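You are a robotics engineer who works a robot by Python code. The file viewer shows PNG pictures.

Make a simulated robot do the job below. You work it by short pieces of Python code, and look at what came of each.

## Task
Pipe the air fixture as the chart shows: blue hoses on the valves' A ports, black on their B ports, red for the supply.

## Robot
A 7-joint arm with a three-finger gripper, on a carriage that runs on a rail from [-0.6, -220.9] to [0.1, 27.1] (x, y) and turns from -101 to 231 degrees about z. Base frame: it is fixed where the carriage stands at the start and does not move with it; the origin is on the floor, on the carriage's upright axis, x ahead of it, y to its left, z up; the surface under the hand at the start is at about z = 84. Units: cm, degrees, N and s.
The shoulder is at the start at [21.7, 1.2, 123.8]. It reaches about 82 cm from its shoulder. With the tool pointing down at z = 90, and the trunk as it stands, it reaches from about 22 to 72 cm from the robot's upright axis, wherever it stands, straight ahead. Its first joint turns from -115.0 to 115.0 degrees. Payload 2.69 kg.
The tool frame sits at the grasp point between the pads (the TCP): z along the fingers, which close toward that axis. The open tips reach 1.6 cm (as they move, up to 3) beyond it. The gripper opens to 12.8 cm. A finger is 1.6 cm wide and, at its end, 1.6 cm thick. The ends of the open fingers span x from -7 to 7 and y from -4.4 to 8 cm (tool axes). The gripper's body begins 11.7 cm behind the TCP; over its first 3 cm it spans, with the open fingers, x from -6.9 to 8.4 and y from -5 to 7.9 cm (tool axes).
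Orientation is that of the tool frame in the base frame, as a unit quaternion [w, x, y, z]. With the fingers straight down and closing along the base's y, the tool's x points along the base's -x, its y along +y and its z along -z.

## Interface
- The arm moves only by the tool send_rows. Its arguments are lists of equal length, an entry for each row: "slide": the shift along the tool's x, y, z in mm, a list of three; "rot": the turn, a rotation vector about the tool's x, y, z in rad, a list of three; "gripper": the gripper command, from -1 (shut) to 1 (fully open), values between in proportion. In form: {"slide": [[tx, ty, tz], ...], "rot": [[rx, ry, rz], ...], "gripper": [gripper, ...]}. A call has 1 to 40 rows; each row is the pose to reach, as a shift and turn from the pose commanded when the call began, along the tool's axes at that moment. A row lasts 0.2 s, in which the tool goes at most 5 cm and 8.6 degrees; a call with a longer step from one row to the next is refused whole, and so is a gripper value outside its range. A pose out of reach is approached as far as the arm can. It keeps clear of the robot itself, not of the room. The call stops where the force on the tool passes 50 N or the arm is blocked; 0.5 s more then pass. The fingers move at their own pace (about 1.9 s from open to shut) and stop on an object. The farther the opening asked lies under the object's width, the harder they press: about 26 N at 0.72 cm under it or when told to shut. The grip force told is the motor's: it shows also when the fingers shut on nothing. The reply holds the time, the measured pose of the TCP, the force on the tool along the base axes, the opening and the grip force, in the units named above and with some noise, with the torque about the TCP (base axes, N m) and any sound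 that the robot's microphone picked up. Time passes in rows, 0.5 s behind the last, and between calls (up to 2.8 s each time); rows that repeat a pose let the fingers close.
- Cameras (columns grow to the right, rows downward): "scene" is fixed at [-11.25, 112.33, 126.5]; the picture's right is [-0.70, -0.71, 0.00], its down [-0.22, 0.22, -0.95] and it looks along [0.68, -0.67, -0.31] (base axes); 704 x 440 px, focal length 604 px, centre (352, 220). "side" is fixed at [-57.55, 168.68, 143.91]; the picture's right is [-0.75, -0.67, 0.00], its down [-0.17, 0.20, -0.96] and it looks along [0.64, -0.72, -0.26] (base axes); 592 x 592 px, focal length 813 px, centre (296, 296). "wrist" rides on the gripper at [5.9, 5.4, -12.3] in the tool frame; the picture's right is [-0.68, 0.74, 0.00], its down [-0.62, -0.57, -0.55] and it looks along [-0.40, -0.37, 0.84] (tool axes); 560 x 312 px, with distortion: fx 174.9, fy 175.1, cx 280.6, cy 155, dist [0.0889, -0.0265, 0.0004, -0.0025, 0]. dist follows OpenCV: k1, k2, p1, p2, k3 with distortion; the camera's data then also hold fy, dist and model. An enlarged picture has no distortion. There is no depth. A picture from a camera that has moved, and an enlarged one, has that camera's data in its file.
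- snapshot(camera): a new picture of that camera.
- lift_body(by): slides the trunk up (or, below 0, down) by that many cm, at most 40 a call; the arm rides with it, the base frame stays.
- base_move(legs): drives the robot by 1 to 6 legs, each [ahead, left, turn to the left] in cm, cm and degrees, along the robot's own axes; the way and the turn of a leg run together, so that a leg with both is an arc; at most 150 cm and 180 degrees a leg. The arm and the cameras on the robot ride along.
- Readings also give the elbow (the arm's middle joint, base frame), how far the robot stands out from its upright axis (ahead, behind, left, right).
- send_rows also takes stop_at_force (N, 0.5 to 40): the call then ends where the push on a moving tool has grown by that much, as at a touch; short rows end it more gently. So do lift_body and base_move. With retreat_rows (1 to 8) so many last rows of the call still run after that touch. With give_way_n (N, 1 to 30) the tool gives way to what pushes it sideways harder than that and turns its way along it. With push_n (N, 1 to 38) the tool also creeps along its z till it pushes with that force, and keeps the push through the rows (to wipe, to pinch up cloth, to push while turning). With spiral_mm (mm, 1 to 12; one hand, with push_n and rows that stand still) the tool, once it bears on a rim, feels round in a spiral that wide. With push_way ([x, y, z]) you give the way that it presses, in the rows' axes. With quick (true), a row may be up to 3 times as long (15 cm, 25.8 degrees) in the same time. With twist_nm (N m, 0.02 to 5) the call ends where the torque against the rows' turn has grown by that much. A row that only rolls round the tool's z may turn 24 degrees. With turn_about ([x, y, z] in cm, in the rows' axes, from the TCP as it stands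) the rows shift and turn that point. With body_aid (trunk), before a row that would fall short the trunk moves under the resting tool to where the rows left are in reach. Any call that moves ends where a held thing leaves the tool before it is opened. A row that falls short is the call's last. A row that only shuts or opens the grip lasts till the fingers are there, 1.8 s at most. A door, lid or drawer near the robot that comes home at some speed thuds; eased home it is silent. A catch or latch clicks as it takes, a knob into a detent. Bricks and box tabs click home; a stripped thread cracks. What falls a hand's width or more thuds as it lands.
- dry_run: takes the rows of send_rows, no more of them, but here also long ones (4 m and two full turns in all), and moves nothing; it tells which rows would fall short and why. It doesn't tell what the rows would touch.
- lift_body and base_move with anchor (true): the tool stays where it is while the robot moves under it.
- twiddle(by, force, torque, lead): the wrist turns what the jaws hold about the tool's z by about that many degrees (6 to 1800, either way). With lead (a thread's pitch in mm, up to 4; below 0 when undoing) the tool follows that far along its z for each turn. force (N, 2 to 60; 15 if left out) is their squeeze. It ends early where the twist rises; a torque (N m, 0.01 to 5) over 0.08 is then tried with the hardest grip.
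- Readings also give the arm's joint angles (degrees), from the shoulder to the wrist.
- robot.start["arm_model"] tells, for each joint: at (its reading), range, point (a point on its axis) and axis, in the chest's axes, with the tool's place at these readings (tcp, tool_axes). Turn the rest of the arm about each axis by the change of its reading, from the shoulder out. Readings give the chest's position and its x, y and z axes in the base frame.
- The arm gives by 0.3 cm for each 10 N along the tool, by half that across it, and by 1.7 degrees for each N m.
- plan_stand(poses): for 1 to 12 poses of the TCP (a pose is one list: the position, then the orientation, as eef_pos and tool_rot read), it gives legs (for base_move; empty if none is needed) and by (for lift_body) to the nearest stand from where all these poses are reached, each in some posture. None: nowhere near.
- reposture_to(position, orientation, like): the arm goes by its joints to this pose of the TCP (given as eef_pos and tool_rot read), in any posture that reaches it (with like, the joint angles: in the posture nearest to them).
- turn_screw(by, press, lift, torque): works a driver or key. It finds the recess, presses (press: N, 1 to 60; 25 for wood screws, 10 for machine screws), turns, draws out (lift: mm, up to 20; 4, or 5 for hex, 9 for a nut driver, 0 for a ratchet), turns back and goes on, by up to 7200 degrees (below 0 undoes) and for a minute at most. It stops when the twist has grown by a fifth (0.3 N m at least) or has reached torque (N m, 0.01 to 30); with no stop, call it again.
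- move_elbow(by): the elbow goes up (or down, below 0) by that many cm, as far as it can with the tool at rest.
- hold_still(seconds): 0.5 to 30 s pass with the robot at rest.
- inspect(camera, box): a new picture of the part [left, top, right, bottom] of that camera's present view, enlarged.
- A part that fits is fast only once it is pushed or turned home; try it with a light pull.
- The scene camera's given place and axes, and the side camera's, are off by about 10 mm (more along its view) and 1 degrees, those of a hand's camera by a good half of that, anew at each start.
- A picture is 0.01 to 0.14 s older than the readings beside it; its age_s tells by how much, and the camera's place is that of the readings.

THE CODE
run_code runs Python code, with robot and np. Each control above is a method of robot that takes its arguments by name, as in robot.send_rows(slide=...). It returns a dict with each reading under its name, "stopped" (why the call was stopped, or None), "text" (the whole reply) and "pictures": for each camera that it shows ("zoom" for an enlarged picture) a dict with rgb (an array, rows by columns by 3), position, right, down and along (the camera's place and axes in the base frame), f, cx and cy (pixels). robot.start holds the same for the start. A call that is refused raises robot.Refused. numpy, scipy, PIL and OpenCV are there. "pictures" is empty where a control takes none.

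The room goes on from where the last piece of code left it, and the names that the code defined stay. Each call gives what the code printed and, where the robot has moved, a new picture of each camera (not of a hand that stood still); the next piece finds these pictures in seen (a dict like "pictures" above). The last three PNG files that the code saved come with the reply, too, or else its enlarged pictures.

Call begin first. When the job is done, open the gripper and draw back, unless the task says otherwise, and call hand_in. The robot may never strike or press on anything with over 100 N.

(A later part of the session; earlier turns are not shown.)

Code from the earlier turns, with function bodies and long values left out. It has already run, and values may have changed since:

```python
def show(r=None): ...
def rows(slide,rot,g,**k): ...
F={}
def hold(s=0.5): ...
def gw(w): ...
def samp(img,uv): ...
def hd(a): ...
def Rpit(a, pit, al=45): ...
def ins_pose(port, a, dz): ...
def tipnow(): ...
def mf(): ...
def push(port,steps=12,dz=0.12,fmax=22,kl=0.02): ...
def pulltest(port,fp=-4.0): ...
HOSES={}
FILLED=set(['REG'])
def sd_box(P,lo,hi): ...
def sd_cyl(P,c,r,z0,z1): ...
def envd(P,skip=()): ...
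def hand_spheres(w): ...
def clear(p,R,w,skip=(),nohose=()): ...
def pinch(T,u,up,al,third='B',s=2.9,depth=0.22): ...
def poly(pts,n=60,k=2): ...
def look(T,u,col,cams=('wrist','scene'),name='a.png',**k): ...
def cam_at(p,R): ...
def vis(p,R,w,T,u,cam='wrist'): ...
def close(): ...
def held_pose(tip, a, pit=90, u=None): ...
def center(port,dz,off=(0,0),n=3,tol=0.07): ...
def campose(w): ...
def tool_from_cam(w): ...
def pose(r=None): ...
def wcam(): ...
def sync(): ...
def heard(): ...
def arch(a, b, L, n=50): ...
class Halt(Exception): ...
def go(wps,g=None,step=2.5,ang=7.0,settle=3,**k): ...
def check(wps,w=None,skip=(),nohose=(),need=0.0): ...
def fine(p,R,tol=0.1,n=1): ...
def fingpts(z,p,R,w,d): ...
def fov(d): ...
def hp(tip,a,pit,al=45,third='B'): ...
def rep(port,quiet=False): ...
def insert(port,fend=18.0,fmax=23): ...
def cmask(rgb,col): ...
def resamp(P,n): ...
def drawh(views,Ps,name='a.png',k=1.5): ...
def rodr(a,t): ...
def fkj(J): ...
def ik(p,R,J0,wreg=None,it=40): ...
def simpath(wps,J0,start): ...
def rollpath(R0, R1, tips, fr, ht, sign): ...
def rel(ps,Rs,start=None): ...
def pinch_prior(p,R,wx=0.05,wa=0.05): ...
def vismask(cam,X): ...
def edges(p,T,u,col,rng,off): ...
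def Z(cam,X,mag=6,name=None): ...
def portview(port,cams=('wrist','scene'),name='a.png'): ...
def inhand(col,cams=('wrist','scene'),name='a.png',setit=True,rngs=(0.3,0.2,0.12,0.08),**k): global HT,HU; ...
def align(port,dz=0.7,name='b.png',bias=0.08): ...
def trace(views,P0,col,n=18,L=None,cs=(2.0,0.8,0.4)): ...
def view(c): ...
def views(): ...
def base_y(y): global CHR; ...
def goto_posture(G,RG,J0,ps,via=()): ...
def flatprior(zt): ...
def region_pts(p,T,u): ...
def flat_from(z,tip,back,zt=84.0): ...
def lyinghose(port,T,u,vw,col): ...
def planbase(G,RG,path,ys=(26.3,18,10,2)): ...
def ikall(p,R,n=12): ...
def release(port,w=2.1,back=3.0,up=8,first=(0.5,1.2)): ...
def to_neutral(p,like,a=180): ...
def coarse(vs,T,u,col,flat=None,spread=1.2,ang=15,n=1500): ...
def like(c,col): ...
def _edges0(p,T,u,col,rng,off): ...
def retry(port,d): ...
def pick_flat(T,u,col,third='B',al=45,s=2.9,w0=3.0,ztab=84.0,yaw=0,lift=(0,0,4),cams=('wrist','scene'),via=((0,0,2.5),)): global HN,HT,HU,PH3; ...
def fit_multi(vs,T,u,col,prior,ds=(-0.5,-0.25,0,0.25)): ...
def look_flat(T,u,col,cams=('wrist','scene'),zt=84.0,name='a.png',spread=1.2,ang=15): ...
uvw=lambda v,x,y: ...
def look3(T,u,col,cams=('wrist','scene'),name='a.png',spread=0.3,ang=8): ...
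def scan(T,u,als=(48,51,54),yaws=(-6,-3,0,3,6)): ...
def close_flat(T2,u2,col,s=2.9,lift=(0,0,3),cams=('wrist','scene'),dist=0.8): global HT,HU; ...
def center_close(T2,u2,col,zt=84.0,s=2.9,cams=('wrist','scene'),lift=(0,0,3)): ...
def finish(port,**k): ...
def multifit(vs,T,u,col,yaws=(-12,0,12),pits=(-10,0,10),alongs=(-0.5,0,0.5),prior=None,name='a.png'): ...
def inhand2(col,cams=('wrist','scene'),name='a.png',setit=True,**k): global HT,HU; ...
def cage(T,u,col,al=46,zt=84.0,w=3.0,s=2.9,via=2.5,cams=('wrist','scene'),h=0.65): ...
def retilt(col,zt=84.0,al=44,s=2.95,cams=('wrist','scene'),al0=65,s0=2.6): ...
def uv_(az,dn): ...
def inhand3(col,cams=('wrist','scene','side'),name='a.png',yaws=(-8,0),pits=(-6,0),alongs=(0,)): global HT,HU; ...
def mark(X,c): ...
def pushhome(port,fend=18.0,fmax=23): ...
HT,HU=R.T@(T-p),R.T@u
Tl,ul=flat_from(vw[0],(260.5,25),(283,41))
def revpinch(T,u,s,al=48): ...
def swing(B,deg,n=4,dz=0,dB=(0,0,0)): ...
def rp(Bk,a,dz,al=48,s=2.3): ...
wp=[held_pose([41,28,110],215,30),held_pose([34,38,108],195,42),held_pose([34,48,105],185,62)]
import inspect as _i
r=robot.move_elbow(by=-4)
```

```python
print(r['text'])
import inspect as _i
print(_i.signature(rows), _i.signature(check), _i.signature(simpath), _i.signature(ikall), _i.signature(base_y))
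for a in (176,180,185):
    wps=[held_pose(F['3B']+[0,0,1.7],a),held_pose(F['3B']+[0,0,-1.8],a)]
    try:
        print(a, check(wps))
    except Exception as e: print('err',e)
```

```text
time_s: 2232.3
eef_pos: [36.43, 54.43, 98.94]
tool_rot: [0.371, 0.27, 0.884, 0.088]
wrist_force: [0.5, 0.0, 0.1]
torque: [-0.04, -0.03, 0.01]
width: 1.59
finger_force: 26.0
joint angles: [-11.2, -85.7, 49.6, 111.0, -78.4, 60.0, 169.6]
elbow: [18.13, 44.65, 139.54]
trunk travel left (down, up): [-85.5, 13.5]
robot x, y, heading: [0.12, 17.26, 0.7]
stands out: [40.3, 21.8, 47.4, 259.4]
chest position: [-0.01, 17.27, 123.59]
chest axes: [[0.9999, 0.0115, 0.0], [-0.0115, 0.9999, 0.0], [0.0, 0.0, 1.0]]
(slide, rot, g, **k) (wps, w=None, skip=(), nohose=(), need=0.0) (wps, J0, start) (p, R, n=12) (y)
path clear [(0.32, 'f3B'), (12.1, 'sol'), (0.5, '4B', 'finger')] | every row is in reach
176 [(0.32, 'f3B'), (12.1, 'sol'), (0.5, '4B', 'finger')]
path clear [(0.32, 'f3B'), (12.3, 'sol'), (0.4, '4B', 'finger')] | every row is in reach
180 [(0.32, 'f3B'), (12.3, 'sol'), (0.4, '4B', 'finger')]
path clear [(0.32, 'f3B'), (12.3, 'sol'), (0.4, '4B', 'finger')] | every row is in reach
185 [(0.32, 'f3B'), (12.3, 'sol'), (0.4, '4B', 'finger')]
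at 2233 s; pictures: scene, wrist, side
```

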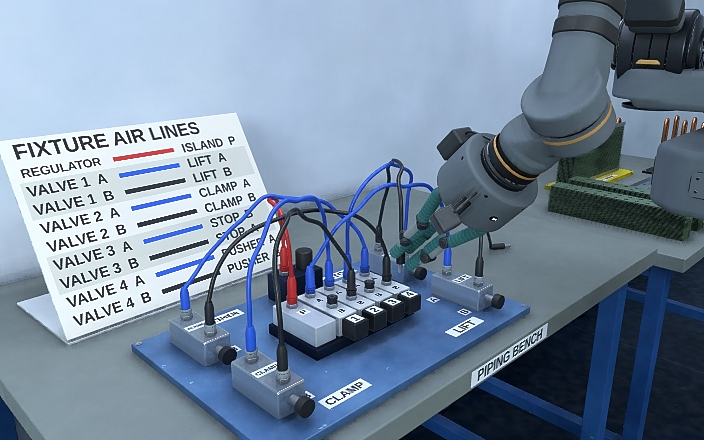

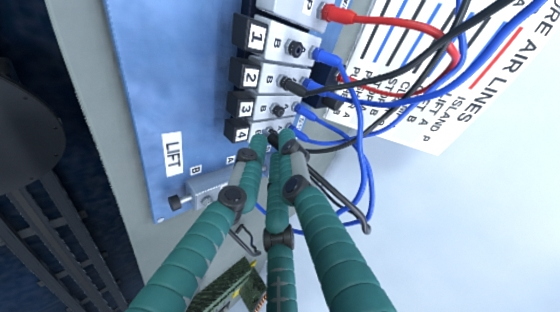

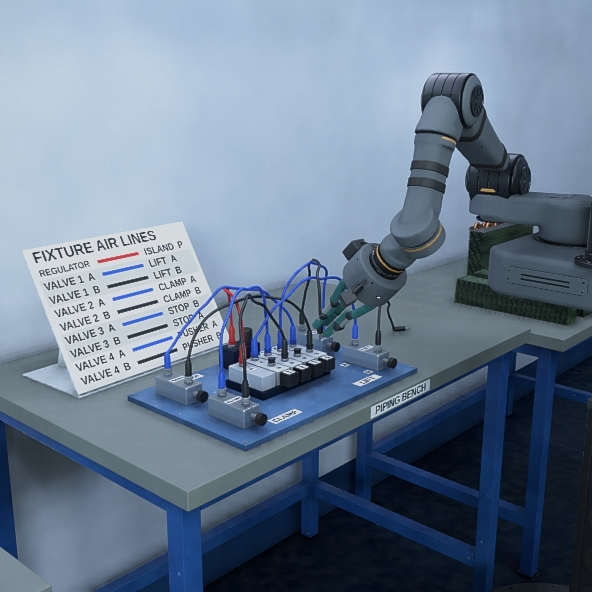

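```python
def brief(r):
    print(r['stopped'], [l for l in r['text'].split('\n') if 'force' in l or 'joint angles' in l or 'heard' in l or 'width' in l or 'short' in l])
r=go([held_pose([42,54.15,93.8],176,90),held_pose(F['3B']+[0,0,1.7],176)],stop_at_force=5)
brief(r); print(tipnow())
res=inhand('black',cams=('wrist',),setit=False,rngs=(0.15,0.1,0.08))
print(res if res is None else [np.round(x,3) if isinstance(x,np.ndarray) else x for x in res] )
print(HT,HU)
```

```text
.,
       [ 50,  55,  64],
       [ 49,  55,  64],
       [ 49,  55,  64]], shape=(400, 3), dtype=uint8), array([[147, 166, 178],
       [145, 164, 176],
       [145, 164, 176],
       ...,
       [ 50,  56,  63],
       [ 49,  55,  64],
       [ 50,  56,  65]], shape=(400, 3), dtype=uint8), array([[147, 166, 178],
       [147, 166, 178],
       [145, 165, 177],
       ...,
       [ 50,  55,  62],
       [ 50,  55,  63],
       [ 51,  56,  65]], shape=(400, 3), dtype=uint8), array([[147, 166, 179],
       [146, 165, 178],
       [146, 165, 177],
       ...,
       [ 51,  56,  62],
       [ 50,  55,  62],
       [ 51,  56,  63]], shape=(400, 3), dtype=uint8), array([[147, 166, 179],
       [146, 165, 178],
       [146, 164, 177],
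       ...,
       [ 52,  58,  62],
       [ 51,  56,  62],
       [ 50,  55,  62]], shape=(400, 3), dtype=uint8), array([[147, 166, 179],
       [146, 165, 178],
       [145, 164, 177],
       ...,
       [ 53,  59,  64],
       [ 52,  57,  62],
       [ 50,  56,  62]], shape=(400, 3), dtype=uint8), array([[146, 164, 178],
       [146, 164, 178],
       [147, 165, 178],
       ...,
       [ 54,  60,  66],
       [ 52,  57,  64],
       [ 50,  55,  62]], shape=(400, 3), dtype=uint8), array([[146, 163, 177],
       [144, 162, 176],
       [146, 163, 176],
       ...,
       [ 56,  62,  68],
       [ 53,  58,  65],
       [ 52,  56,  64]], shape=(400, 3), dtype=uint8), array([[144, 161, 175],
       [142, 160, 173],
       [143, 160, 173],
       ...,
       [ 60,  66,  72],
       [ 57,  62,  69],
       [ 55,  60,  67]], shape=(400, 3), dtype=uint8), array([[143, 160, 173],
       [142, 160, 173],
       [141, 159, 171],
       ...,
       [ 65,  71,  77],
       [ 61,  67,  73],
       [ 57,  63,  69]], shape=(400, 3), dtype=uint8), array([[144, 162, 174],
       [143, 162, 174],
       [142, 161, 173],
       ...,
       [ 69,  76,  82],
       [ 65,  72,  77],
       [ 61,  67,  73]], shape=(400, 3), dtype=uint8), array([[143, 161, 174],
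       [142, 161, 174],
       [141, 160, 172],
       ...,
       [ 75,  82,  89],
       [ 71,  78,  84],
       [ 65,  72,  78]], shape=(400, 3), dtype=uint8), array([[142, 160, 173],
       [141, 160, 173],
       [139, 158, 171],
       ...,
       [ 78,  86,  94],
       [ 75,  83,  90],
       [ 70,  77,  84]], shape=(400, 3), dtype=uint8), array([[142, 161, 173],
       [142, 161, 173],
       [141, 159, 171],
       ...,
       [ 78,  86,  93],
       [ 78,  86,  92],
       [ 76,  83,  89]], shape=(400, 3), dtype=uint8), array([[142, 162, 174],
       [141, 160, 172],
       [140, 159, 172],
       ...,
       [ 77,  85,  92],
       [ 79,  87,  93],
       [ 79,  87,  93]], shape=(400, 3), dtype=uint8), array([[142, 162, 174],
       [140, 160, 172],
       [140, 159, 172],
       ...,
       [ 74,  82,  87],
       [ 78,  86,  91],
       [ 80,  89,  94]], shape=(400, 3), dtype=uint8), array([[141, 161, 174],
       [141, 161, 173],
       [139, 158, 170],
       ...,
       [ 68,  76,  81],
       [ 75,  83,  88],
       [ 80,  88,  93]], shape=(400, 3), dtype=uint8), array([[141, 161, 173],
       [139, 159, 171],
       [138, 158, 169],
       ...,
       [ 61,  69,  74],
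       [ 69,  77,  82],
       [ 75,  83,  89]], shape=(400, 3), dtype=uint8), array([[141, 160, 172],
       [140, 159, 171],
       [139, 157, 170],
       ...,
       [ 55,  63,  67],
       [ 62,  70,  74],
       [ 69,  77,  83]], shape=(400, 3), dtype=uint8), array([[141, 160, 172],
       [141, 159, 172],
       [140, 158, 170],
       ...,
       [ 50,  57,  60],
       [ 55,  63,  67],
       [ 62,  70,  75]], shape=(400, 3), dtype=uint8), array([[142, 161, 173],
       [140, 159, 171],
       [140, 158, 171],
       ...,
       [ 44,  51,  54],
       [ 49,  56,  60],
       [ 56,  63,  68]], shape=(400, 3), dtype=uint8), array([[141, 161, 172],
       [140, 160, 171],
       [138, 158, 169],
       ...,
       [ 40,  46,  50],
       [ 45,  51,  55],
       [ 51,  58,  61]], shape=(400, 3), dtype=uint8), array([[139, 159, 170],
       [139, 159, 170],
       [137, 156, 167],
       ...,
       [ 37,  42,  46],
       [ 41,  46,  49],
       [ 46,  52,  55]], shape=(400, 3), dtype=uint8), array([[139, 158, 170],
       [138, 157, 168],
       [137, 155, 166],
       ...,
       [ 34,  39,  42],
       [ 37,  42,  45],
       [ 42,  47,  50]], shape=(400, 3), dtype=uint8), array([[140, 159, 170],
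       [139, 158, 169],
       [138, 157, 168],
       ...,
       [ 31,  38,  41],
       [ 34,  41,  44],
       [ 38,  43,  48]], shape=(400, 3), dtype=uint8), array([[140, 158, 170],
       [138, 156, 168],
       [137, 156, 168],
       ...,
       [ 28,  35,  39],
       [ 32,  38,  42],
       [ 35,  40,  44]], shape=(400, 3), dtype=uint8), array([[139, 158, 170],
       [137, 155, 167],
       [136, 154, 166],
       ...,
       [ 26,  32,  37],
       [ 30,  35,  39],
       [ 32,  37,  42]], shape=(400, 3), dtype=uint8), array([[140, 158, 170],
       [140, 157, 170],
       [138, 155, 167],
       ...,
       [ 25,  31,  35],
       [ 28,  33,  38],
       [ 30,  35,  40]], shape=(400, 3), dtype=uint8), array([[139, 156, 169],
       [139, 156, 169],
       [137, 154, 167],
       ...,
       [ 24,  29,  33],
       [ 27,  32,  36],
       [ 29,  34,  38]], shape=(400, 3), dtype=uint8), array([[138, 156, 168],
       [137, 155, 168],
       [136, 152, 165],
       ...,
       [ 23,  28,  32],
       [ 25,  30,  34],
       [ 26,  32,  36]], shape=(400, 3), dtype=uint8), array([[138, 157, 168],
       [137, 156, 168],
       [135, 152, 164],
       ...,
       [ 22,  28,  32],
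       [ 22,  28,  32],
       [ 24,  30,  34]], shape=(400, 3), dtype=uint8), array([[138, 157, 168],
       [135, 154, 165],
       [132, 151, 163],
       ...,
       [ 21,  27,  32],
       [ 21,  27,  32],
       [ 22,  28,  33]], shape=(400, 3), dtype=uint8), array([[138, 156, 167],
       [135, 154, 165],
       [133, 153, 164],
       ...,
       [ 20,  26,  31],
       [ 20,  26,  31],
       [ 21,  28,  33]], shape=(400, 3), dtype=uint8), array([[137, 155, 167],
       [136, 154, 166],
       [137, 155, 167],
       ...,
       [ 20,  25,  30],
       [ 20,  26,  31],
       [ 22,  27,  33]], shape=(400, 3), dtype=uint8), array([[135, 153, 165],
       [134, 152, 164],
       [136, 155, 166],
       ...,
       [ 21,  26,  31],
       [ 21,  26,  31],
       [ 22,  27,  32]], shape=(400, 3), dtype=uint8), array([[136, 154, 165],
       [135, 152, 164],
       [134, 152, 164],
       ...,
       [ 20,  25,  30],
       [ 20,  25,  31],
       [ 21,  26,  31]], shape=(400, 3), dtype=uint8), array([[136, 154, 165],
       [134, 151, 163],
       [132, 149, 161],
       ...,
       [ 21,  26,  31],
       [ 21,  26,  31],
       [ 21,  26,  31]], shape=(400, 3), dtype=uint8), array([[134, 152, 164],
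       [133, 151, 162],
       [131, 148, 160],
       ...,
       [ 22,  28,  32],
       [ 22,  27,  32],
       [ 23,  27,  32]], shape=(400, 3), dtype=uint8), array([[137, 154, 166],
       [135, 152, 164],
       [133, 150, 161],
       ...,
       [ 23,  28,  34],
       [ 23,  28,  33],
       [ 23,  28,  33]], shape=(400, 3), dtype=uint8), array([[134, 152, 163],
       [132, 149, 162],
       [131, 147, 159],
       ...,
       [ 23,  28,  35],
       [ 23,  28,  34],
       [ 23,  28,  34]], shape=(400, 3), dtype=uint8), array([[129, 147, 159],
       [129, 147, 158],
       [129, 145, 157],
       ...,
       [ 24,  31,  38],
       [ 23,  28,  35],
       [ 23,  28,  34]], shape=(400, 3), dtype=uint8), array([[128, 146, 158],
       [129, 148, 159],
       [130, 149, 160],
       ...,
       [ 27,  36,  44],
       [ 22,  29,  36],
       [ 24,  29,  36]], shape=(400, 3), dtype=uint8), array([[129, 149, 160],
       [128, 150, 160],
       [123, 147, 157],
       ...,
       [ 48,  58,  67],
       [ 24,  32,  40],
       [ 20,  27,  34]], shape=(400, 3), dtype=uint8)]
[ 1.16 -0.72  5.03] [ 0.6  -0.36  0.71]
at 2236 s; pictures: scene, wrist, side, a.png
```

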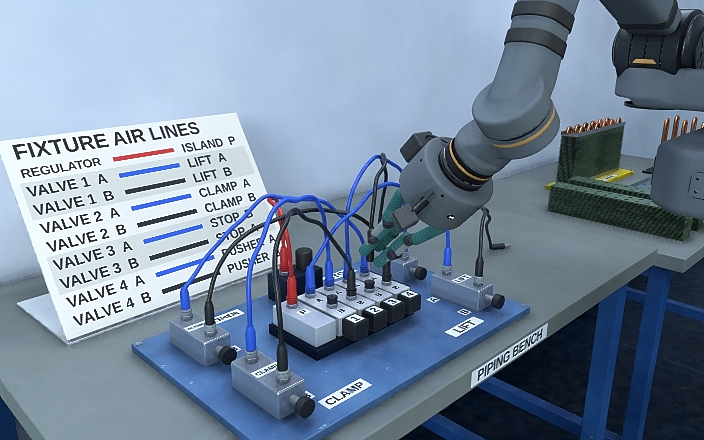

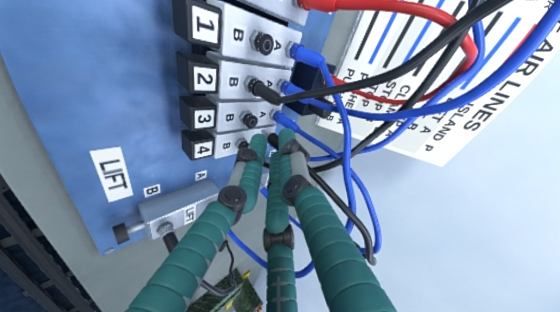

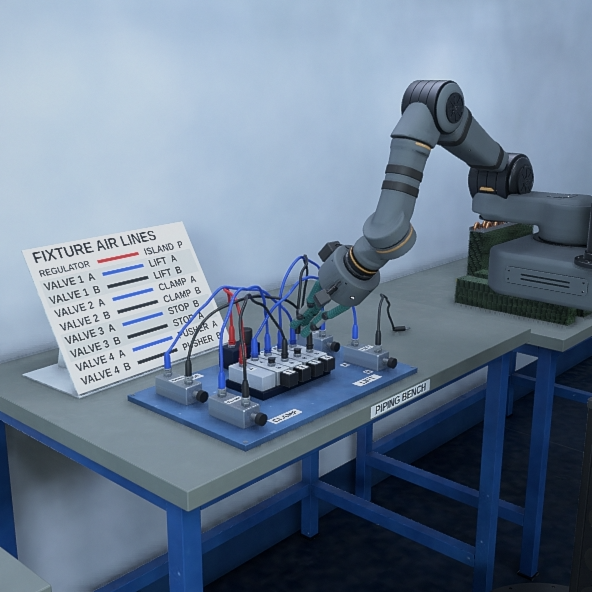

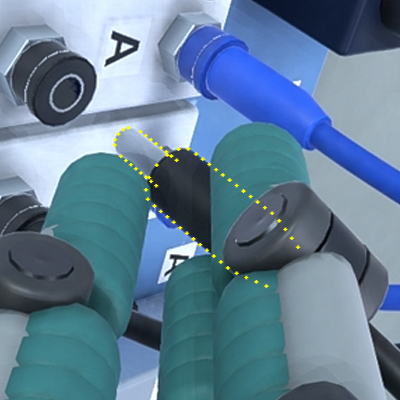

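```python
brief(r); print(tipnow())
_=inhand('black',cams=('wrist',),setit=False,rngs=(0.15,0.1,0.08))
print(np.round(HT,3),np.round(HU,3))
_=portview('3B',name='b.png')
```

```text
None ['wrist_force: [0.8, 0.7, -1.3]', 'mean force: [0.01, 0.2, -0.11]', 'width: 1.59', 'finger_force: 26.1', 'joint angles: [-5.7, -82.0, 52.5, 107.7, -85.0, 56.1, 168.9]']
(array([44.74, 54.1 , 93.08]), array([-0.,  0., -1.]))
tip [44.68 54.15 93.1 ] u [-0.01  0.01 -1.  ] {'inl': [29], 'off': []} | pinch pt [-0.   -0.66  2.91] u [0.   0.71 0.71] angle 45.1 moved [ 0.05  0.02 -0.07]
[ 1.16 -0.72  5.03] [ 0.6  -0.36  0.71]
tip-port [ 0.09 -0.01  1.83] u [-0.  0. -1.]
at 2236 s; pictures: a.png, b.png
```

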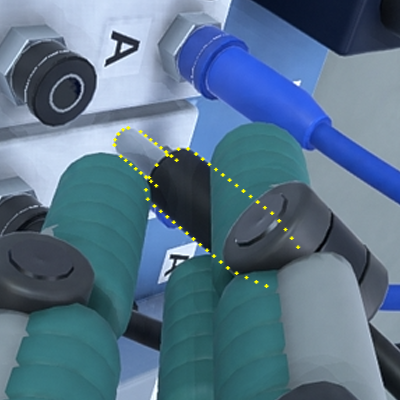

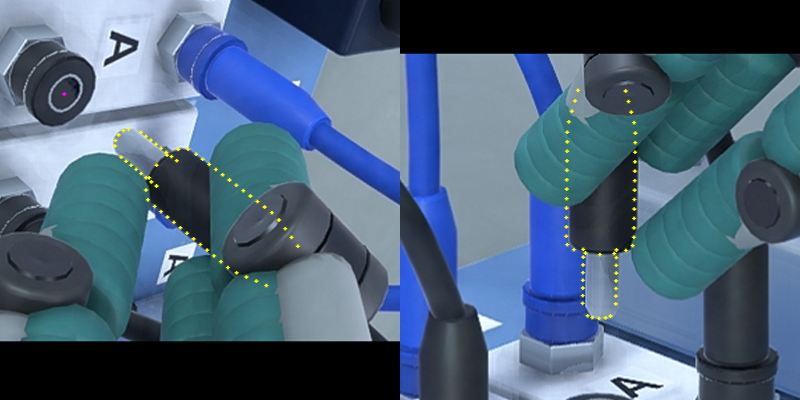

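```python
_=align('3B')
print(tipnow())
```

```text
hole off [ 0.03 -0.11  0.  ] 62.9 True correct by [ 0.21 -0.06  0.  ] dz 0.81
hole off [-0.1   0.01  0.  ] 38.3 True correct by [-0.07 -0.01  0.  ] dz 0.77
(array([44.64, 54.14, 92.01]), array([-0., -0., -1.]))
at 2240 s; pictures: scene, wrist, side, b.png
```

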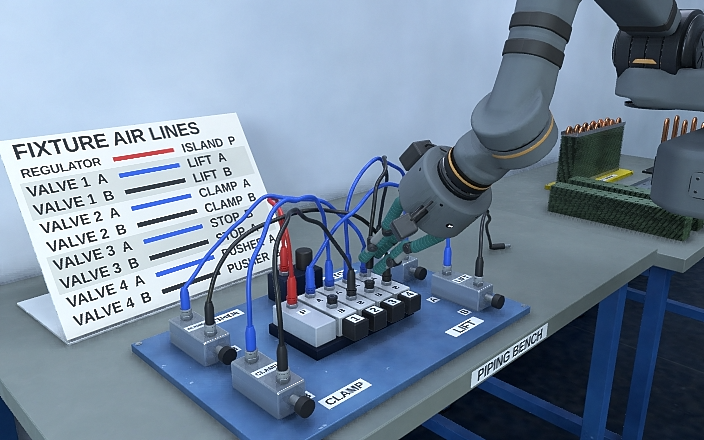

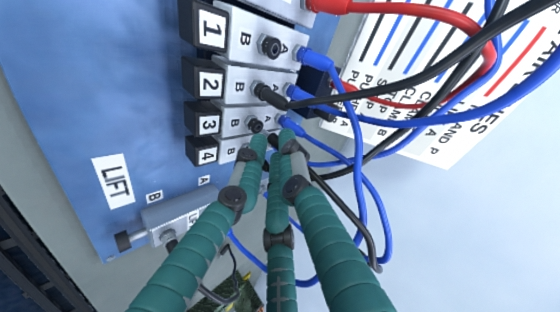

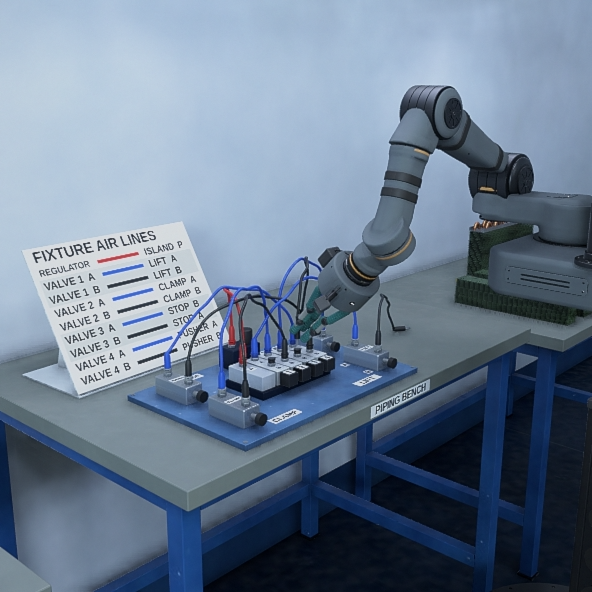

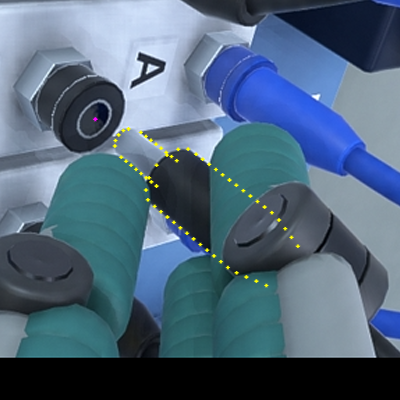

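```python
_=insert('3B')
_=portview('3B')
```

```text
d 0.49 xy 0.09 -0.16 F -1.6 -1.8 0.1 w 1.59  
  d 0.46 xy 0.12 -0.02 F -0.5 -0.9 3.7 w 1.59  
  d 0.49 xy 0.04 -0.00 F 0.1 -0.2 5.7 w 1.59  
  d 1.01 xy -0.01 -0.00 F -0.1 -0.7 3.9 w 1.59  
  d 0.89 xy -0.02 -0.06 F -1.5 -2.0 7.5 w 1.59  
  d 0.99 xy 0.08 0.04 F 0.2 -1.4 9.5 w 1.59  
  d 0.96 xy 0.17 -0.04 F 1.1 -0.7 13.3 w 1.59  
  d 1.00 xy 0.17 -0.06 F 0.4 -0.7 15.5 w 1.59  
  d 1.37 xy 0.13 0.05 F 0.3 -0.1 12.0 w 1.59 ['heard: snap'] 
  d 1.34 xy 0.22 0.02 F -0.1 -0.1 12.1 w 1.59  
  d 1.37 xy 0.23 0.04 F 0.6 -0.6 16.0 w 1.59  
  d 1.60 xy 0.13 0.08 F 0.9 -0.0 20.5 w 1.59  
  d 1.57 xy 0.05 -0.07 F 0.9 -0.0 20.5 w 1.59  
SNAP True
tip-port [ 0.05 -0.07 -1.57] u [ 0.02  0.01 -1.  ]
at 2255 s; pictures: scene, wrist, side, a.png
```

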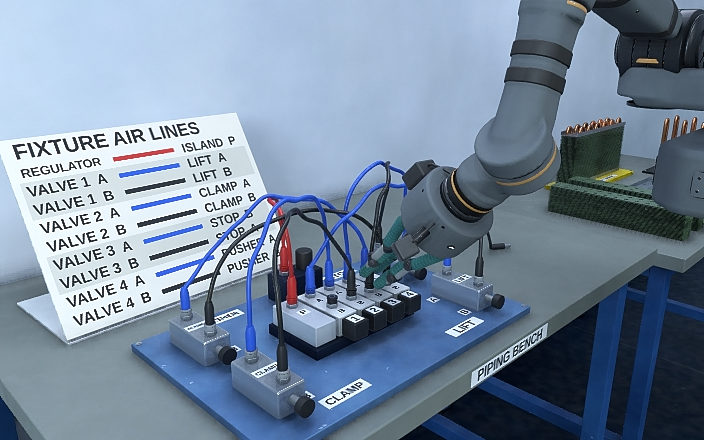

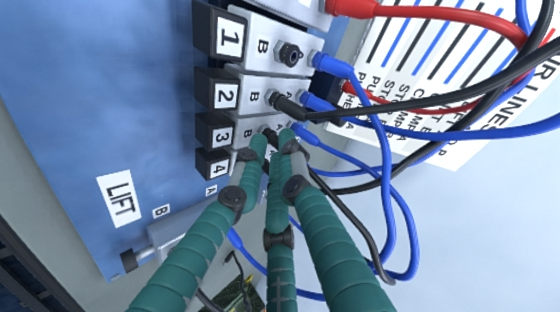

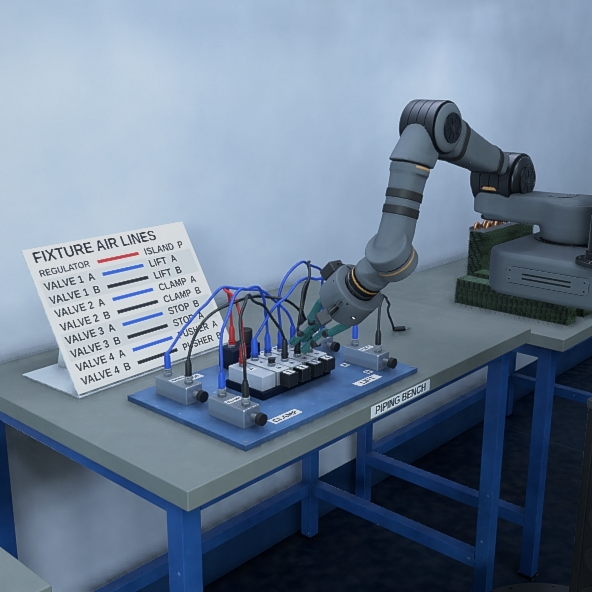

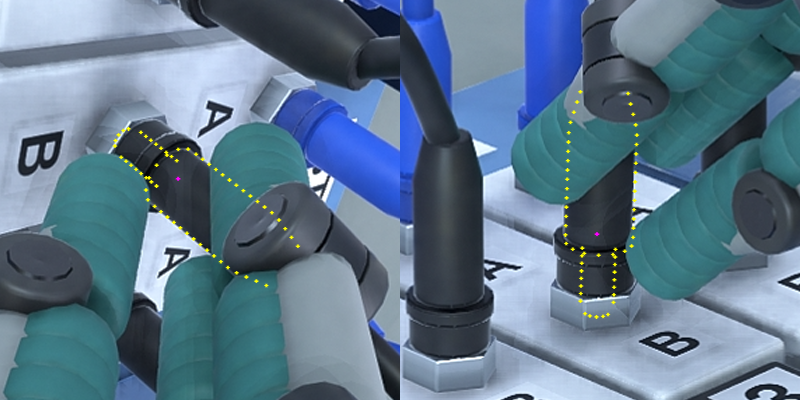

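```python
_=finish('3B',back=6,up=6,first=(1.0,1.2))
print(FILLED, list(HOSES.keys()))
print(pose())
```

```text
d 1.59 xy 0.14 0.09 F 0.9 0.1 11.8 w 1.59  
  d 1.38 xy 0.11 0.11 F -1.6 1.6 2.1 w 1.59  
  d 1.39 xy 0.09 0.11 F -1.1 0.7 -3.4 w 1.59  
  d 1.38 xy 0.09 0.11 F -1.7 -0.4 -7.5 w 1.59  
path clear [(0.65, 's4B'), (13.2, 'sol'), (1.0, '4B', 'finger')] | every row is in reach
t 2266.4 p [ 34.73  54.65 103.94] z [ 0.7  -0.03 -0.71] y [0.41 0.84 0.36] F [0.5, 0.1, 0.8] T [-0.02, 0.0, 0.03] w 2.07 ff 0.1 J [-11.1, -88.5, 41.4, 110.8, -73.3, 65.8, 159.8] stop None {}
{'4B', '4A', 'STOPA', '2B', '3B', 'CLAMPA', 'REG', 'LIFTA', 'CLAMPB', '2A', 'STOPB', 'LIFTB', 'PUSHA', 'PUSHB', '1A', '3A', 'P'} ['red', '4A', '3A', '4B', '2A', '1A', '2B', '1B']
(array([ 34.73,  54.65, 103.94]), array([[-0.59,  0.41,  0.7 ],
       [ 0.54,  0.84, -0.03],
       [-0.6 ,  0.36, -0.71]]))
at 2266 s; pictures: scene, wrist, side
```

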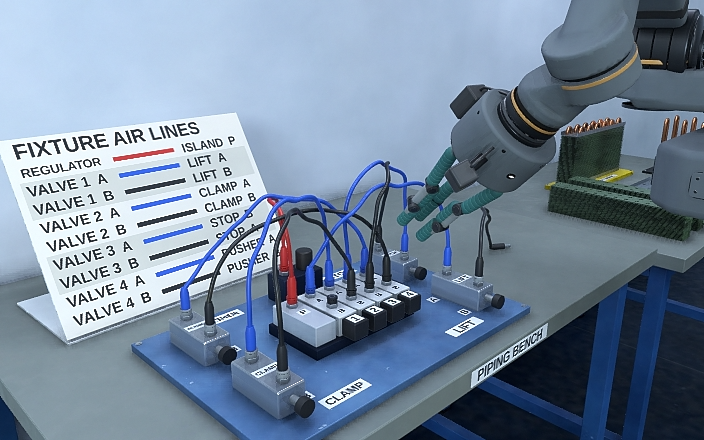

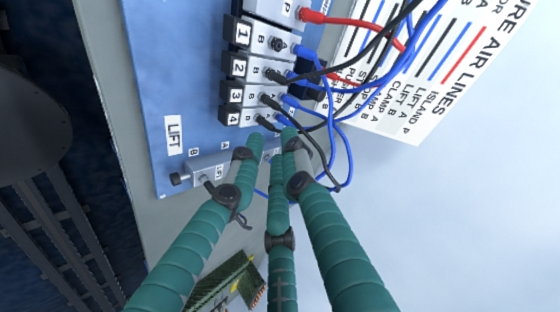

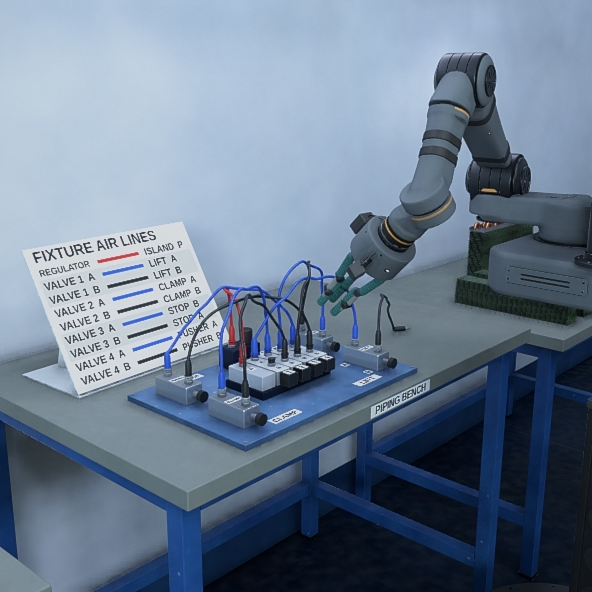

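```python
import inspect as _i
print(Tl,ul); print(np.round(HOSES['1B'][::max(1,len(HOSES['1B'])//14)],1))
z=robot.inspect(camera='scene',box=[440,180,550,300])
z=robot.inspect(camera='side',box=[340,270,430,360])
```

```text
[47.82  9.9  84.6 ] [-0.52 -0.86  0.  ]
[[36.1 38.9 93.3]
 [36.9 37.7 95.5]
 [37.8 36.1 97.3]
 [39.  34.2 98.5]
 [40.4 32.  98.6]
 [41.7 29.9 98. ]
 [42.9 27.8 97.1]
 [43.9 25.7 95.9]
 [44.8 23.8 94.4]
 [45.9 22.  92.8]
 [46.9 20.4 91. ]
 [47.7 18.7 89.3]
 [48.4 16.9 87.6]
 [49.3 15.1 85.9]]
at 2266 s; pictures: 2406_zoom.png, 2407_zoom.png
```

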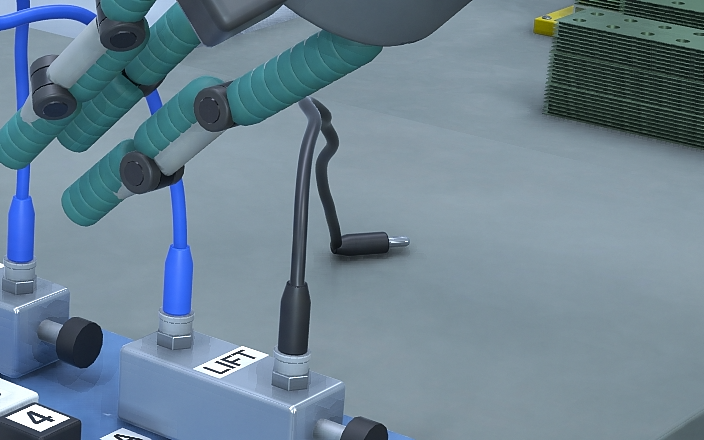

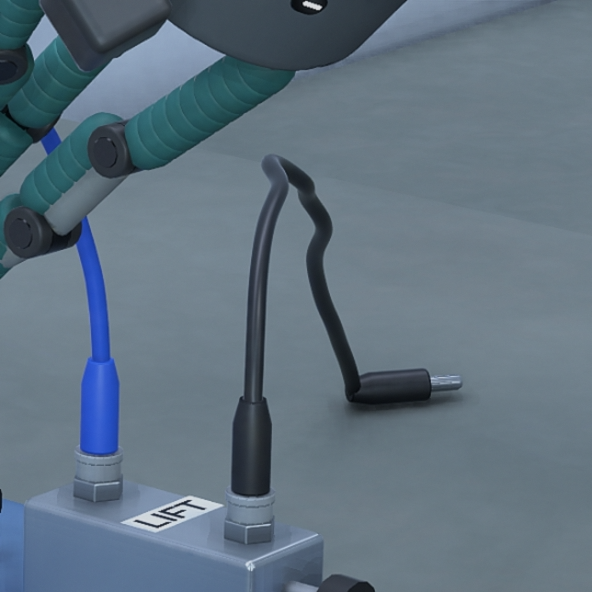

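```python
for al in (42,46,52,58,66):
    for w in (3.0,1.6):
        G,RG=pinch(Tl,ul,[0,0,1],al,'B',2.9 if al<55 else 2.6)
        print(al,w,clear(G+[0,0,0.3],RG,w))
G,RG=pinch(Tl,ul,[0,0,1],46,'B',2.9)
path=[(G+[0,0,6],RG),hp([42,18,102],232,15),hp([33,34,108],218,35),hp([31,47,109],205,50),hp([33,58,102],185,75),hp([38,62,95],175,90),hp(F['1B']+[0,0,1.7],175,90),hp(F['1B']+[0,0,-1.8],175,90)]
out=planbase(G,RG,path,ys=(26.3,22,17.3,10))
print('--- grasp only')
out=planbase(G,RG,path[:3],ys=(22,17.3,10,2))
```

```text
42 3.0 ((-0.01, 'table'), (6.1, 'table'), (-0.8, '1B', 'finger'))
42 1.6 ((0.25, 'table'), (6.1, 'table'), (-0.7, '1B', 'finger'))
46 3.0 ((0.04, 'table'), (7.2, 'table'), (-0.7, '1B', 'finger'))
46 1.6 ((0.28, 'table'), (7.2, 'table'), (-0.6, '1B', 'finger'))
52 3.0 ((0.11, 'table'), (8.7, 'table'), (-0.9, '1B', 'finger'))
52 1.6 ((0.33, 'table'), (8.7, 'table'), (-0.4, '1B', 'finger'))
58 3.0 ((0.19, 'table'), (10.2, 'table'), (-0.4, '1B', 'finger'))
58 1.6 ((0.38, 'table'), (10.2, 'table'), (0.0, '1B', 'finger'))
66 3.0 ((0.31, 'table'), (11.9, 'table'), (0.0, '1B', 'finger'))
66 1.6 ((0.45, 'table'), (11.9, 'table'), (0.5, '1B', 'finger'))
26.3 [ 14. -24.  78.  84. -56.  67.  -4.] (0.01, 2, array([  5., -93.,  65.,  96., -84.,  57., 170.]))
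26.3 [ 41. -59.  84.  63. -53.  84. -16.] (0.01, 2, array([  32., -118.,   75.,   69.,  -76.,   66.,  146.]))
22 [  8. -23.  78.  82. -53.  69.  -4.] (0.01, 1, array([-12., -76.,  65.,  97., -85.,  57., 171.]))
22 [ 36. -58.  85.  62. -51.  87. -15.] (0.0, 2, array([  28., -114.,   81.,   51.,  -73.,   74.,  133.]))
17.3 [-21.  12.  79.  82. -57.  69.  -6.] (0.36, 1, array([-111.,   56.,   66.,   95., -110.,   45.,  170.]))
17.3 [  3. -21.  79.  80. -50.  72.  -5.] (0.01, 2, array([-29., -56.,  66.,  96., -87.,  56., 170.]))
17.3 [ 39. -67.  92.  43. -53. 103. -23.] (0.0, 1, array([  16., -104.,   88.,   34.,  -73.,   83.,  123.]))
17.3 [-49.  49.  84.  66. -62.  76. -20.] (0.36, 1, array([-110.,   56.,   66.,   95., -110.,   45.,  170.]))
10 [-27.  10.  81.  73. -52.  76. -10.] (0.01, 8, array([-97.,  34.,  70.,  82., -94.,  49., 156.]))
10 [  3. -31.  83.  67. -46.  84. -10.] (0.0, 29, array([-27., -60.,  76.,  65., -75.,  68., 143.]))
10 [-51.  42.  85.  60. -58.  83. -21.] (0.02, 1, array([-103.,   42.,   71.,   79.,  -92.,   48.,  153.]))
--- grasp only
22 [-17.  13.  78.  85. -61.  65.  -5.] (0.0, 8, array([-37.,  20.,  -2., 139., -21.,  62.,  -4.]))
22 [  8. -23.  78.  82. -53.  69.  -4.] (0.0, 14, array([  2., -46.,   2., 133., -16.,  63.,  19.]))
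22 [  53.  -78.  107.    8. -158. -128. -135.] (0.0, 2, array([  89., -133.,   43.,   67., -150.,  -96., -114.]))
22 [ 36. -58.  85.  62. -51.  87. -15.] (0.0, 25, array([  61., -110.,   29.,   93.,  -21.,   81.,   18.]))
22 [-47.  52.  83.  67. -65.  73. -20.] (0.0, 29, array([-83.,  83.,  15., 116., -26.,  67., -21.]))
17.3 [-21.  12.  79.  82. -57.  69.  -6.] (0.0, 13, array([-43.,  18.,   2., 134., -20.,  63.,   2.]))
17.3 [  3. -21.  79.  80. -50.  72.  -5.] (0.0, 19, array([ -5., -44.,   6., 128., -15.,  65.,  22.]))
17.3 [ 39. -67.  92.  43. -53. 103. -23.] (0.0, 5, array([  79., -130.,   46.,   59.,  -29.,  101.,   11.]))
17.3 [-49.  49.  84.  66. -62.  76. -20.] (0.0, 25, array([-87.,  79.,  18., 112., -25.,  70., -15.]))
10 [-27.  10.  81.  73. -52.  76. -10.] (0.0, 23, array([-51.,  16.,  10., 124., -19.,  66.,   9.]))
10 [  3. -31.  83.  67. -46.  84. -10.] (0.0, 39, array([  8., -68.,  21., 105., -16.,  73.,  30.]))
10 [  30.  -64.  101.   23. -155. -121. -129.] (0.0, 10, array([  62., -121.,   54.,   44., -140., -111.,  -93.]))
10 [-51.  42.  85.  60. -58.  83. -21.] (0.0, 20, array([-92.,  72.,  23., 103., -24.,  75.,  -7.]))
2 [-33.   8.  86.  58. -50.  90. -16.] (0.0, 37, array([-58.,  15.,  19., 109., -19.,  73.,  15.]))
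2 [ -9. -24.  88.  53. -47.  96. -15.] (0.0, 48, array([ -1., -63.,  30.,  90., -18.,  81.,  32.]))
2 [   8.  -45.   98.   29. -155. -117. -128.] (0.0, 10, array([  29.,  -95.,   49.,   54., -143., -103.,  -90.]))
2 [-59.  42.  95.  35. -60. 104. -33.] (0.0, 2, array([-110.,   81.,   39.,   74.,  -29.,   92.,   -5.]))
at 2266 s; pictures: none, as the robot has not moved
```

```python
H=HOSES['1B'];print(len(H),np.round(H[-8:],1),np.linalg.norm(np.diff(H,axis=0),axis=1).sum())
Bk=H[-1].copy();print('back',Bk,np.linalg.norm(Bk[:2]-Tl[:2]))
Ls=np.linalg.norm(Bk[:2]-Tl[:2])
for a in (239,260,275,285,295,305,320):
    u=hd(a);T=np.array([Bk[0],Bk[1],84.6])+Ls*u
    G,RG=pinch(T,u,[0,0,1],44,'B',2.95)
    Sp,nf=hand_spheres(2.05);P=G+[0,0,0.28]+Sp[:,:3]@RG.T
    dd=np.linalg.norm(P[:,None]-H[None],axis=2).min(1)-Sp[:,3]-0.3
    print(a,np.round(T,1),'finger',round(dd[:nf].min(),1),'body',round(dd[nf:].min(),1),clear(G+[0,0,0.28],RG,2.05))
```

```text
70 [[48.8 16.2 86.9]
 [48.9 15.8 86.6]
 [49.1 15.4 86.2]
 [49.3 15.1 85.9]
 [49.5 14.7 85.6]
 [49.7 14.4 85.2]
 [49.9 14.  84.9]
 [50.1 13.7 84.6]] 35.8423507536231
back [50.09 13.67 84.6 ] 4.400000000000001
239 [47.8  9.9 84.6] finger -0.8 body 2.0 ((0.17, 'table'), (6.6, 'table'), (-0.8, '1B', 'finger'))
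260 [49.3  9.3 84.6] finger -0.5 body 1.7 ((0.17, 'table'), (6.6, 'table'), (-0.5, '1B', 'finger'))
275 [50.5  9.3 84.6] finger -0.5 body -0.4 ((0.17, 'table'), (6.6, 'table'), (-0.5, '1B', 'finger'))
285 [51.2  9.4 84.6] finger 0.1 body -1.0 ((0.17, 'table'), (6.6, 'table'), (-1.0, '1B', 'body'))
295 [52.   9.7 84.6] finger 0.8 body -1.3 ((0.17, 'table'), (6.6, 'table'), (-1.3, '1B', 'body'))
305 [52.6 10.1 84.6] finger 0.4 body -1.5 ((0.17, 'table'), (6.6, 'table'), (-1.5, '1B', 'body'))
320 [53.5 10.8 84.6] finger -0.6 body -0.4 ((0.17, 'table'), (6.6, 'table'), (-0.6, '1B', 'finger'))
at 2266 s; pictures: none, as the robot has not moved
```

```python
sync()
HOSES['3B']=arch(F['3B'],F['STOPA'],36)
print(np.round(HOSES['3B'].max(0),1))
wp=[hp([34,52,106],185,75),hp([33,47,112],205,50)]
check(wp,2.07); r=go(wp,g=gw(2.6)); brief(r)
base_y(10); sync(); show()
wp=[hp([37,30,110],220,35),hp([45,13,100],236,22)]
check(wp,2.6); r=go(wp); brief(r)
```

```text
Traceback (most recent call last):
  File "code253", line 2, in <module>
    HOSES['3B']=arch(F['3B'],F['STOPA'],36)
                ~~~~^^^^^^^^^^^^^^^^^^^^^^^
  File "code53", line 4, in arch
    A=F[a]+[0,0,3];B=F[b]+[0,0,3];t=np.linspace(0,1,n)[:,None]
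      ~^^^
TypeError: unhashable type: 'numpy.ndarray'
at 2266 s; pictures: none, as the robot has not moved
```

```python
sync()
HOSES['3B']=arch('3B','STOPA',36)
print(np.round(HOSES['3B'].max(0),1))
wp=[hp([34,52,106],185,75),hp([33,47,112],205,50)]
check(wp,2.07); r=go(wp,g=gw(2.6)); brief(r)
base_y(10); sync(); show()
wp=[hp([37,30,110],220,35),hp([45,13,100],236,22)]
check(wp,2.6); r=go(wp); brief(r)
```

```text
[ 57.1  54.1 106.6]
path clear [(11.46, 's3B'), (24.5, 'sLIFTB'), (7.1, '1A', 'finger')] | every row is in reach
None ['wrist_force: [-0.2, 0.4, -0.3]', 'mean force: [-0.2, -0.23, 0.34]', 'width: 2.58', 'finger_force: 0.1', 'joint angles: [-1.3, -68.8, 8.5, 107.0, -24.1, 72.3, 57.7]']
base [-0.23, 10.1, 0.7] None
t 2271.0 p [ 33.84  40.17 116.79] z [ 0.08  0.03 -1.  ] y [0.09 1.   0.04] F [0.3, 0.6, -0.2] T [-0.02, 0.03, 0.03] w 2.58 ff 0.0 J [-1.3, -68.8, 8.4, 107.0, -24.2, 72.2, 57.8] stop None {}
path clear [(16.55, 'table'), (22.6, 'sSTOPB'), (8.3, '1B', 'finger')] | every row is in reach
None ['wrist_force: [0.6, -1.1, -0.5]', 'mean force: [0.32, -0.43, -0.05]', 'width: 2.58', 'finger_force: 0.1', 'joint angles: [17.3, -47.8, 34.9, 104.7, -31.1, 72.9, -8.2]']
at 2274 s; pictures: scene, wrist, side
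```

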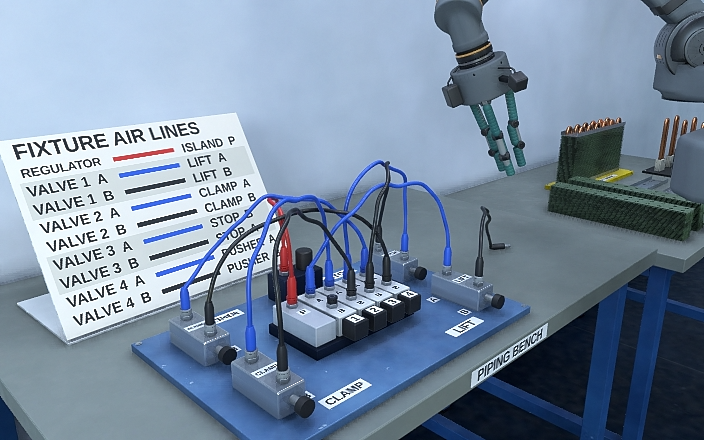

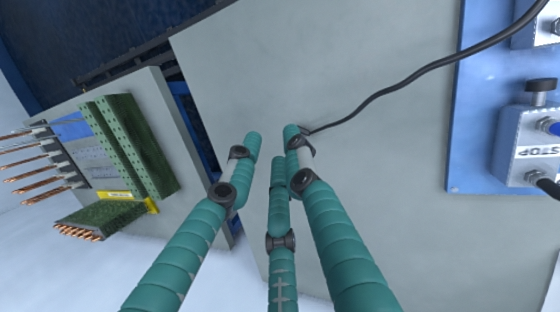

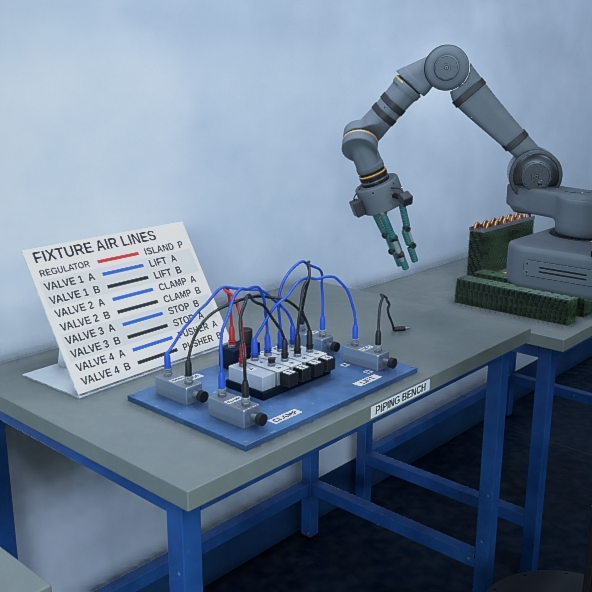

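```python
G,RG=pinch(Tl,ul,[0,0,1],66,'B',2.6)
wp=[(G+[3.0,-1.5,6.5],RG)]
check(wp,3.0); r=go(wp,g=gw(3.0),stop_at_force=5); hold(); brief(r)
T1,u1,vs=look_flat(Tl,ul,'black',cams=('wrist','scene','side'))
```

```text
path clear [(6.51, 'table'), (18.1, 'table'), (5.1, '1B', 'finger')] | every row is in reach
None ['wrist_force: [-0.2, -0.6, 0.2]', 'mean force: [-0.06, -0.14, -0.3]', 'width: 2.95', 'finger_force: 0.1', 'joint angles: [19.0, -40.3, 54.2, 94.4, -34.1, 61.2, -10.1]']
coarse 0.72
tip [47.8   9.91 84.55] u [-0.53 -0.85 -0.01] {'inl': [55, 55, 56], 'off': [[-0.04, -0.0], [-0.01, -0.02]]}
at 2281 s; pictures: scene, wrist, side, a.png
```

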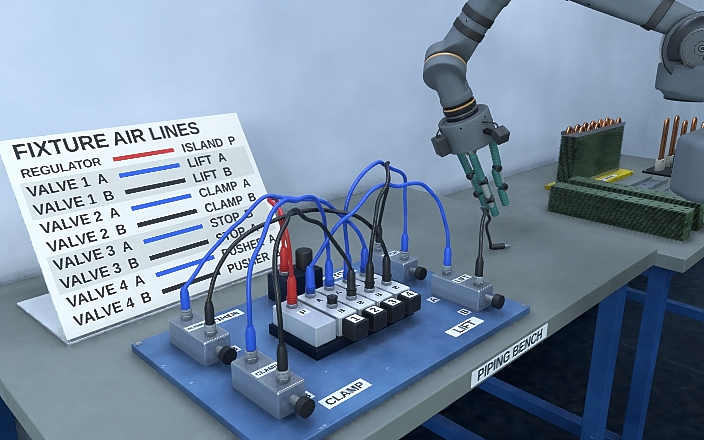

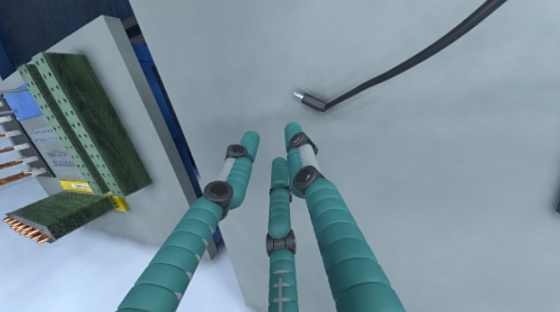

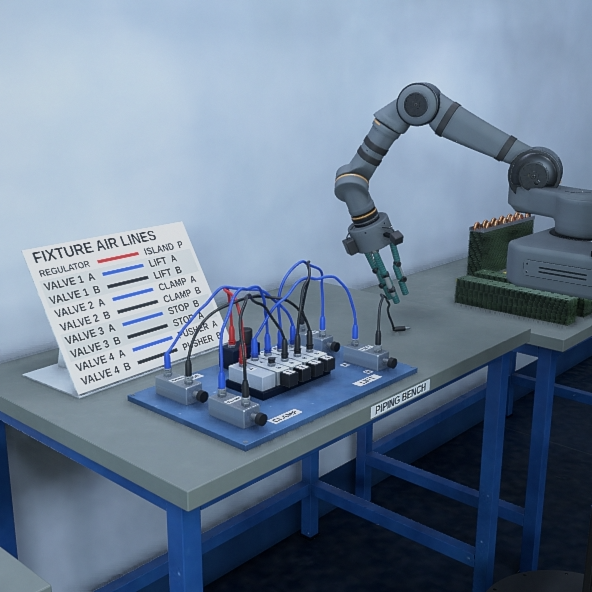

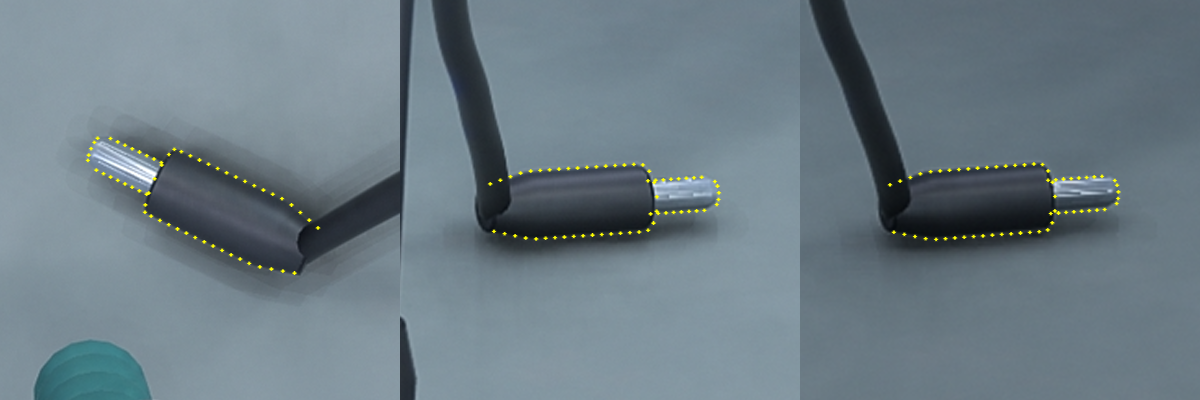

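```python
T2,u2=cage(T1,u1,'black',al=66,w=2.6,s=2.6,via=3.0,cams=('wrist','scene'))
print(T2,u2,mf())
```

```text
path clear [(0.7, 'table'), (12.2, 'table'), (0.4, '1B', 'finger')] | every row is in reach
70 [47.77  9.86 84.55] [-0.52 -0.85 -0.01] {'inl': [36, 34], 'off': [[-0.09, -0.0]]} pinch frame [ 0.11 -1.31  3.41] [0.   0.91 0.42]
70 [47.77  9.86 84.54] [-0.52 -0.85 -0.01] {'inl': [36, 34], 'off': [[-0.09, -0.01]]} pinch frame [ 0.11 -1.31  3.41] [0.   0.91 0.42]
68 [47.77  9.86 84.55] [-0.52 -0.85 -0.01] {'inl': [34, 34], 'off': [[-0.09, -0.01]]} pinch frame [ 0.1  -1.31  3.41] [0.   0.91 0.42]
[47.77  9.86 84.55] [-0.52 -0.85 -0.01] [-0.29  0.08  0.35]
at 2285 s; pictures: scene, wrist, side, b.png
```

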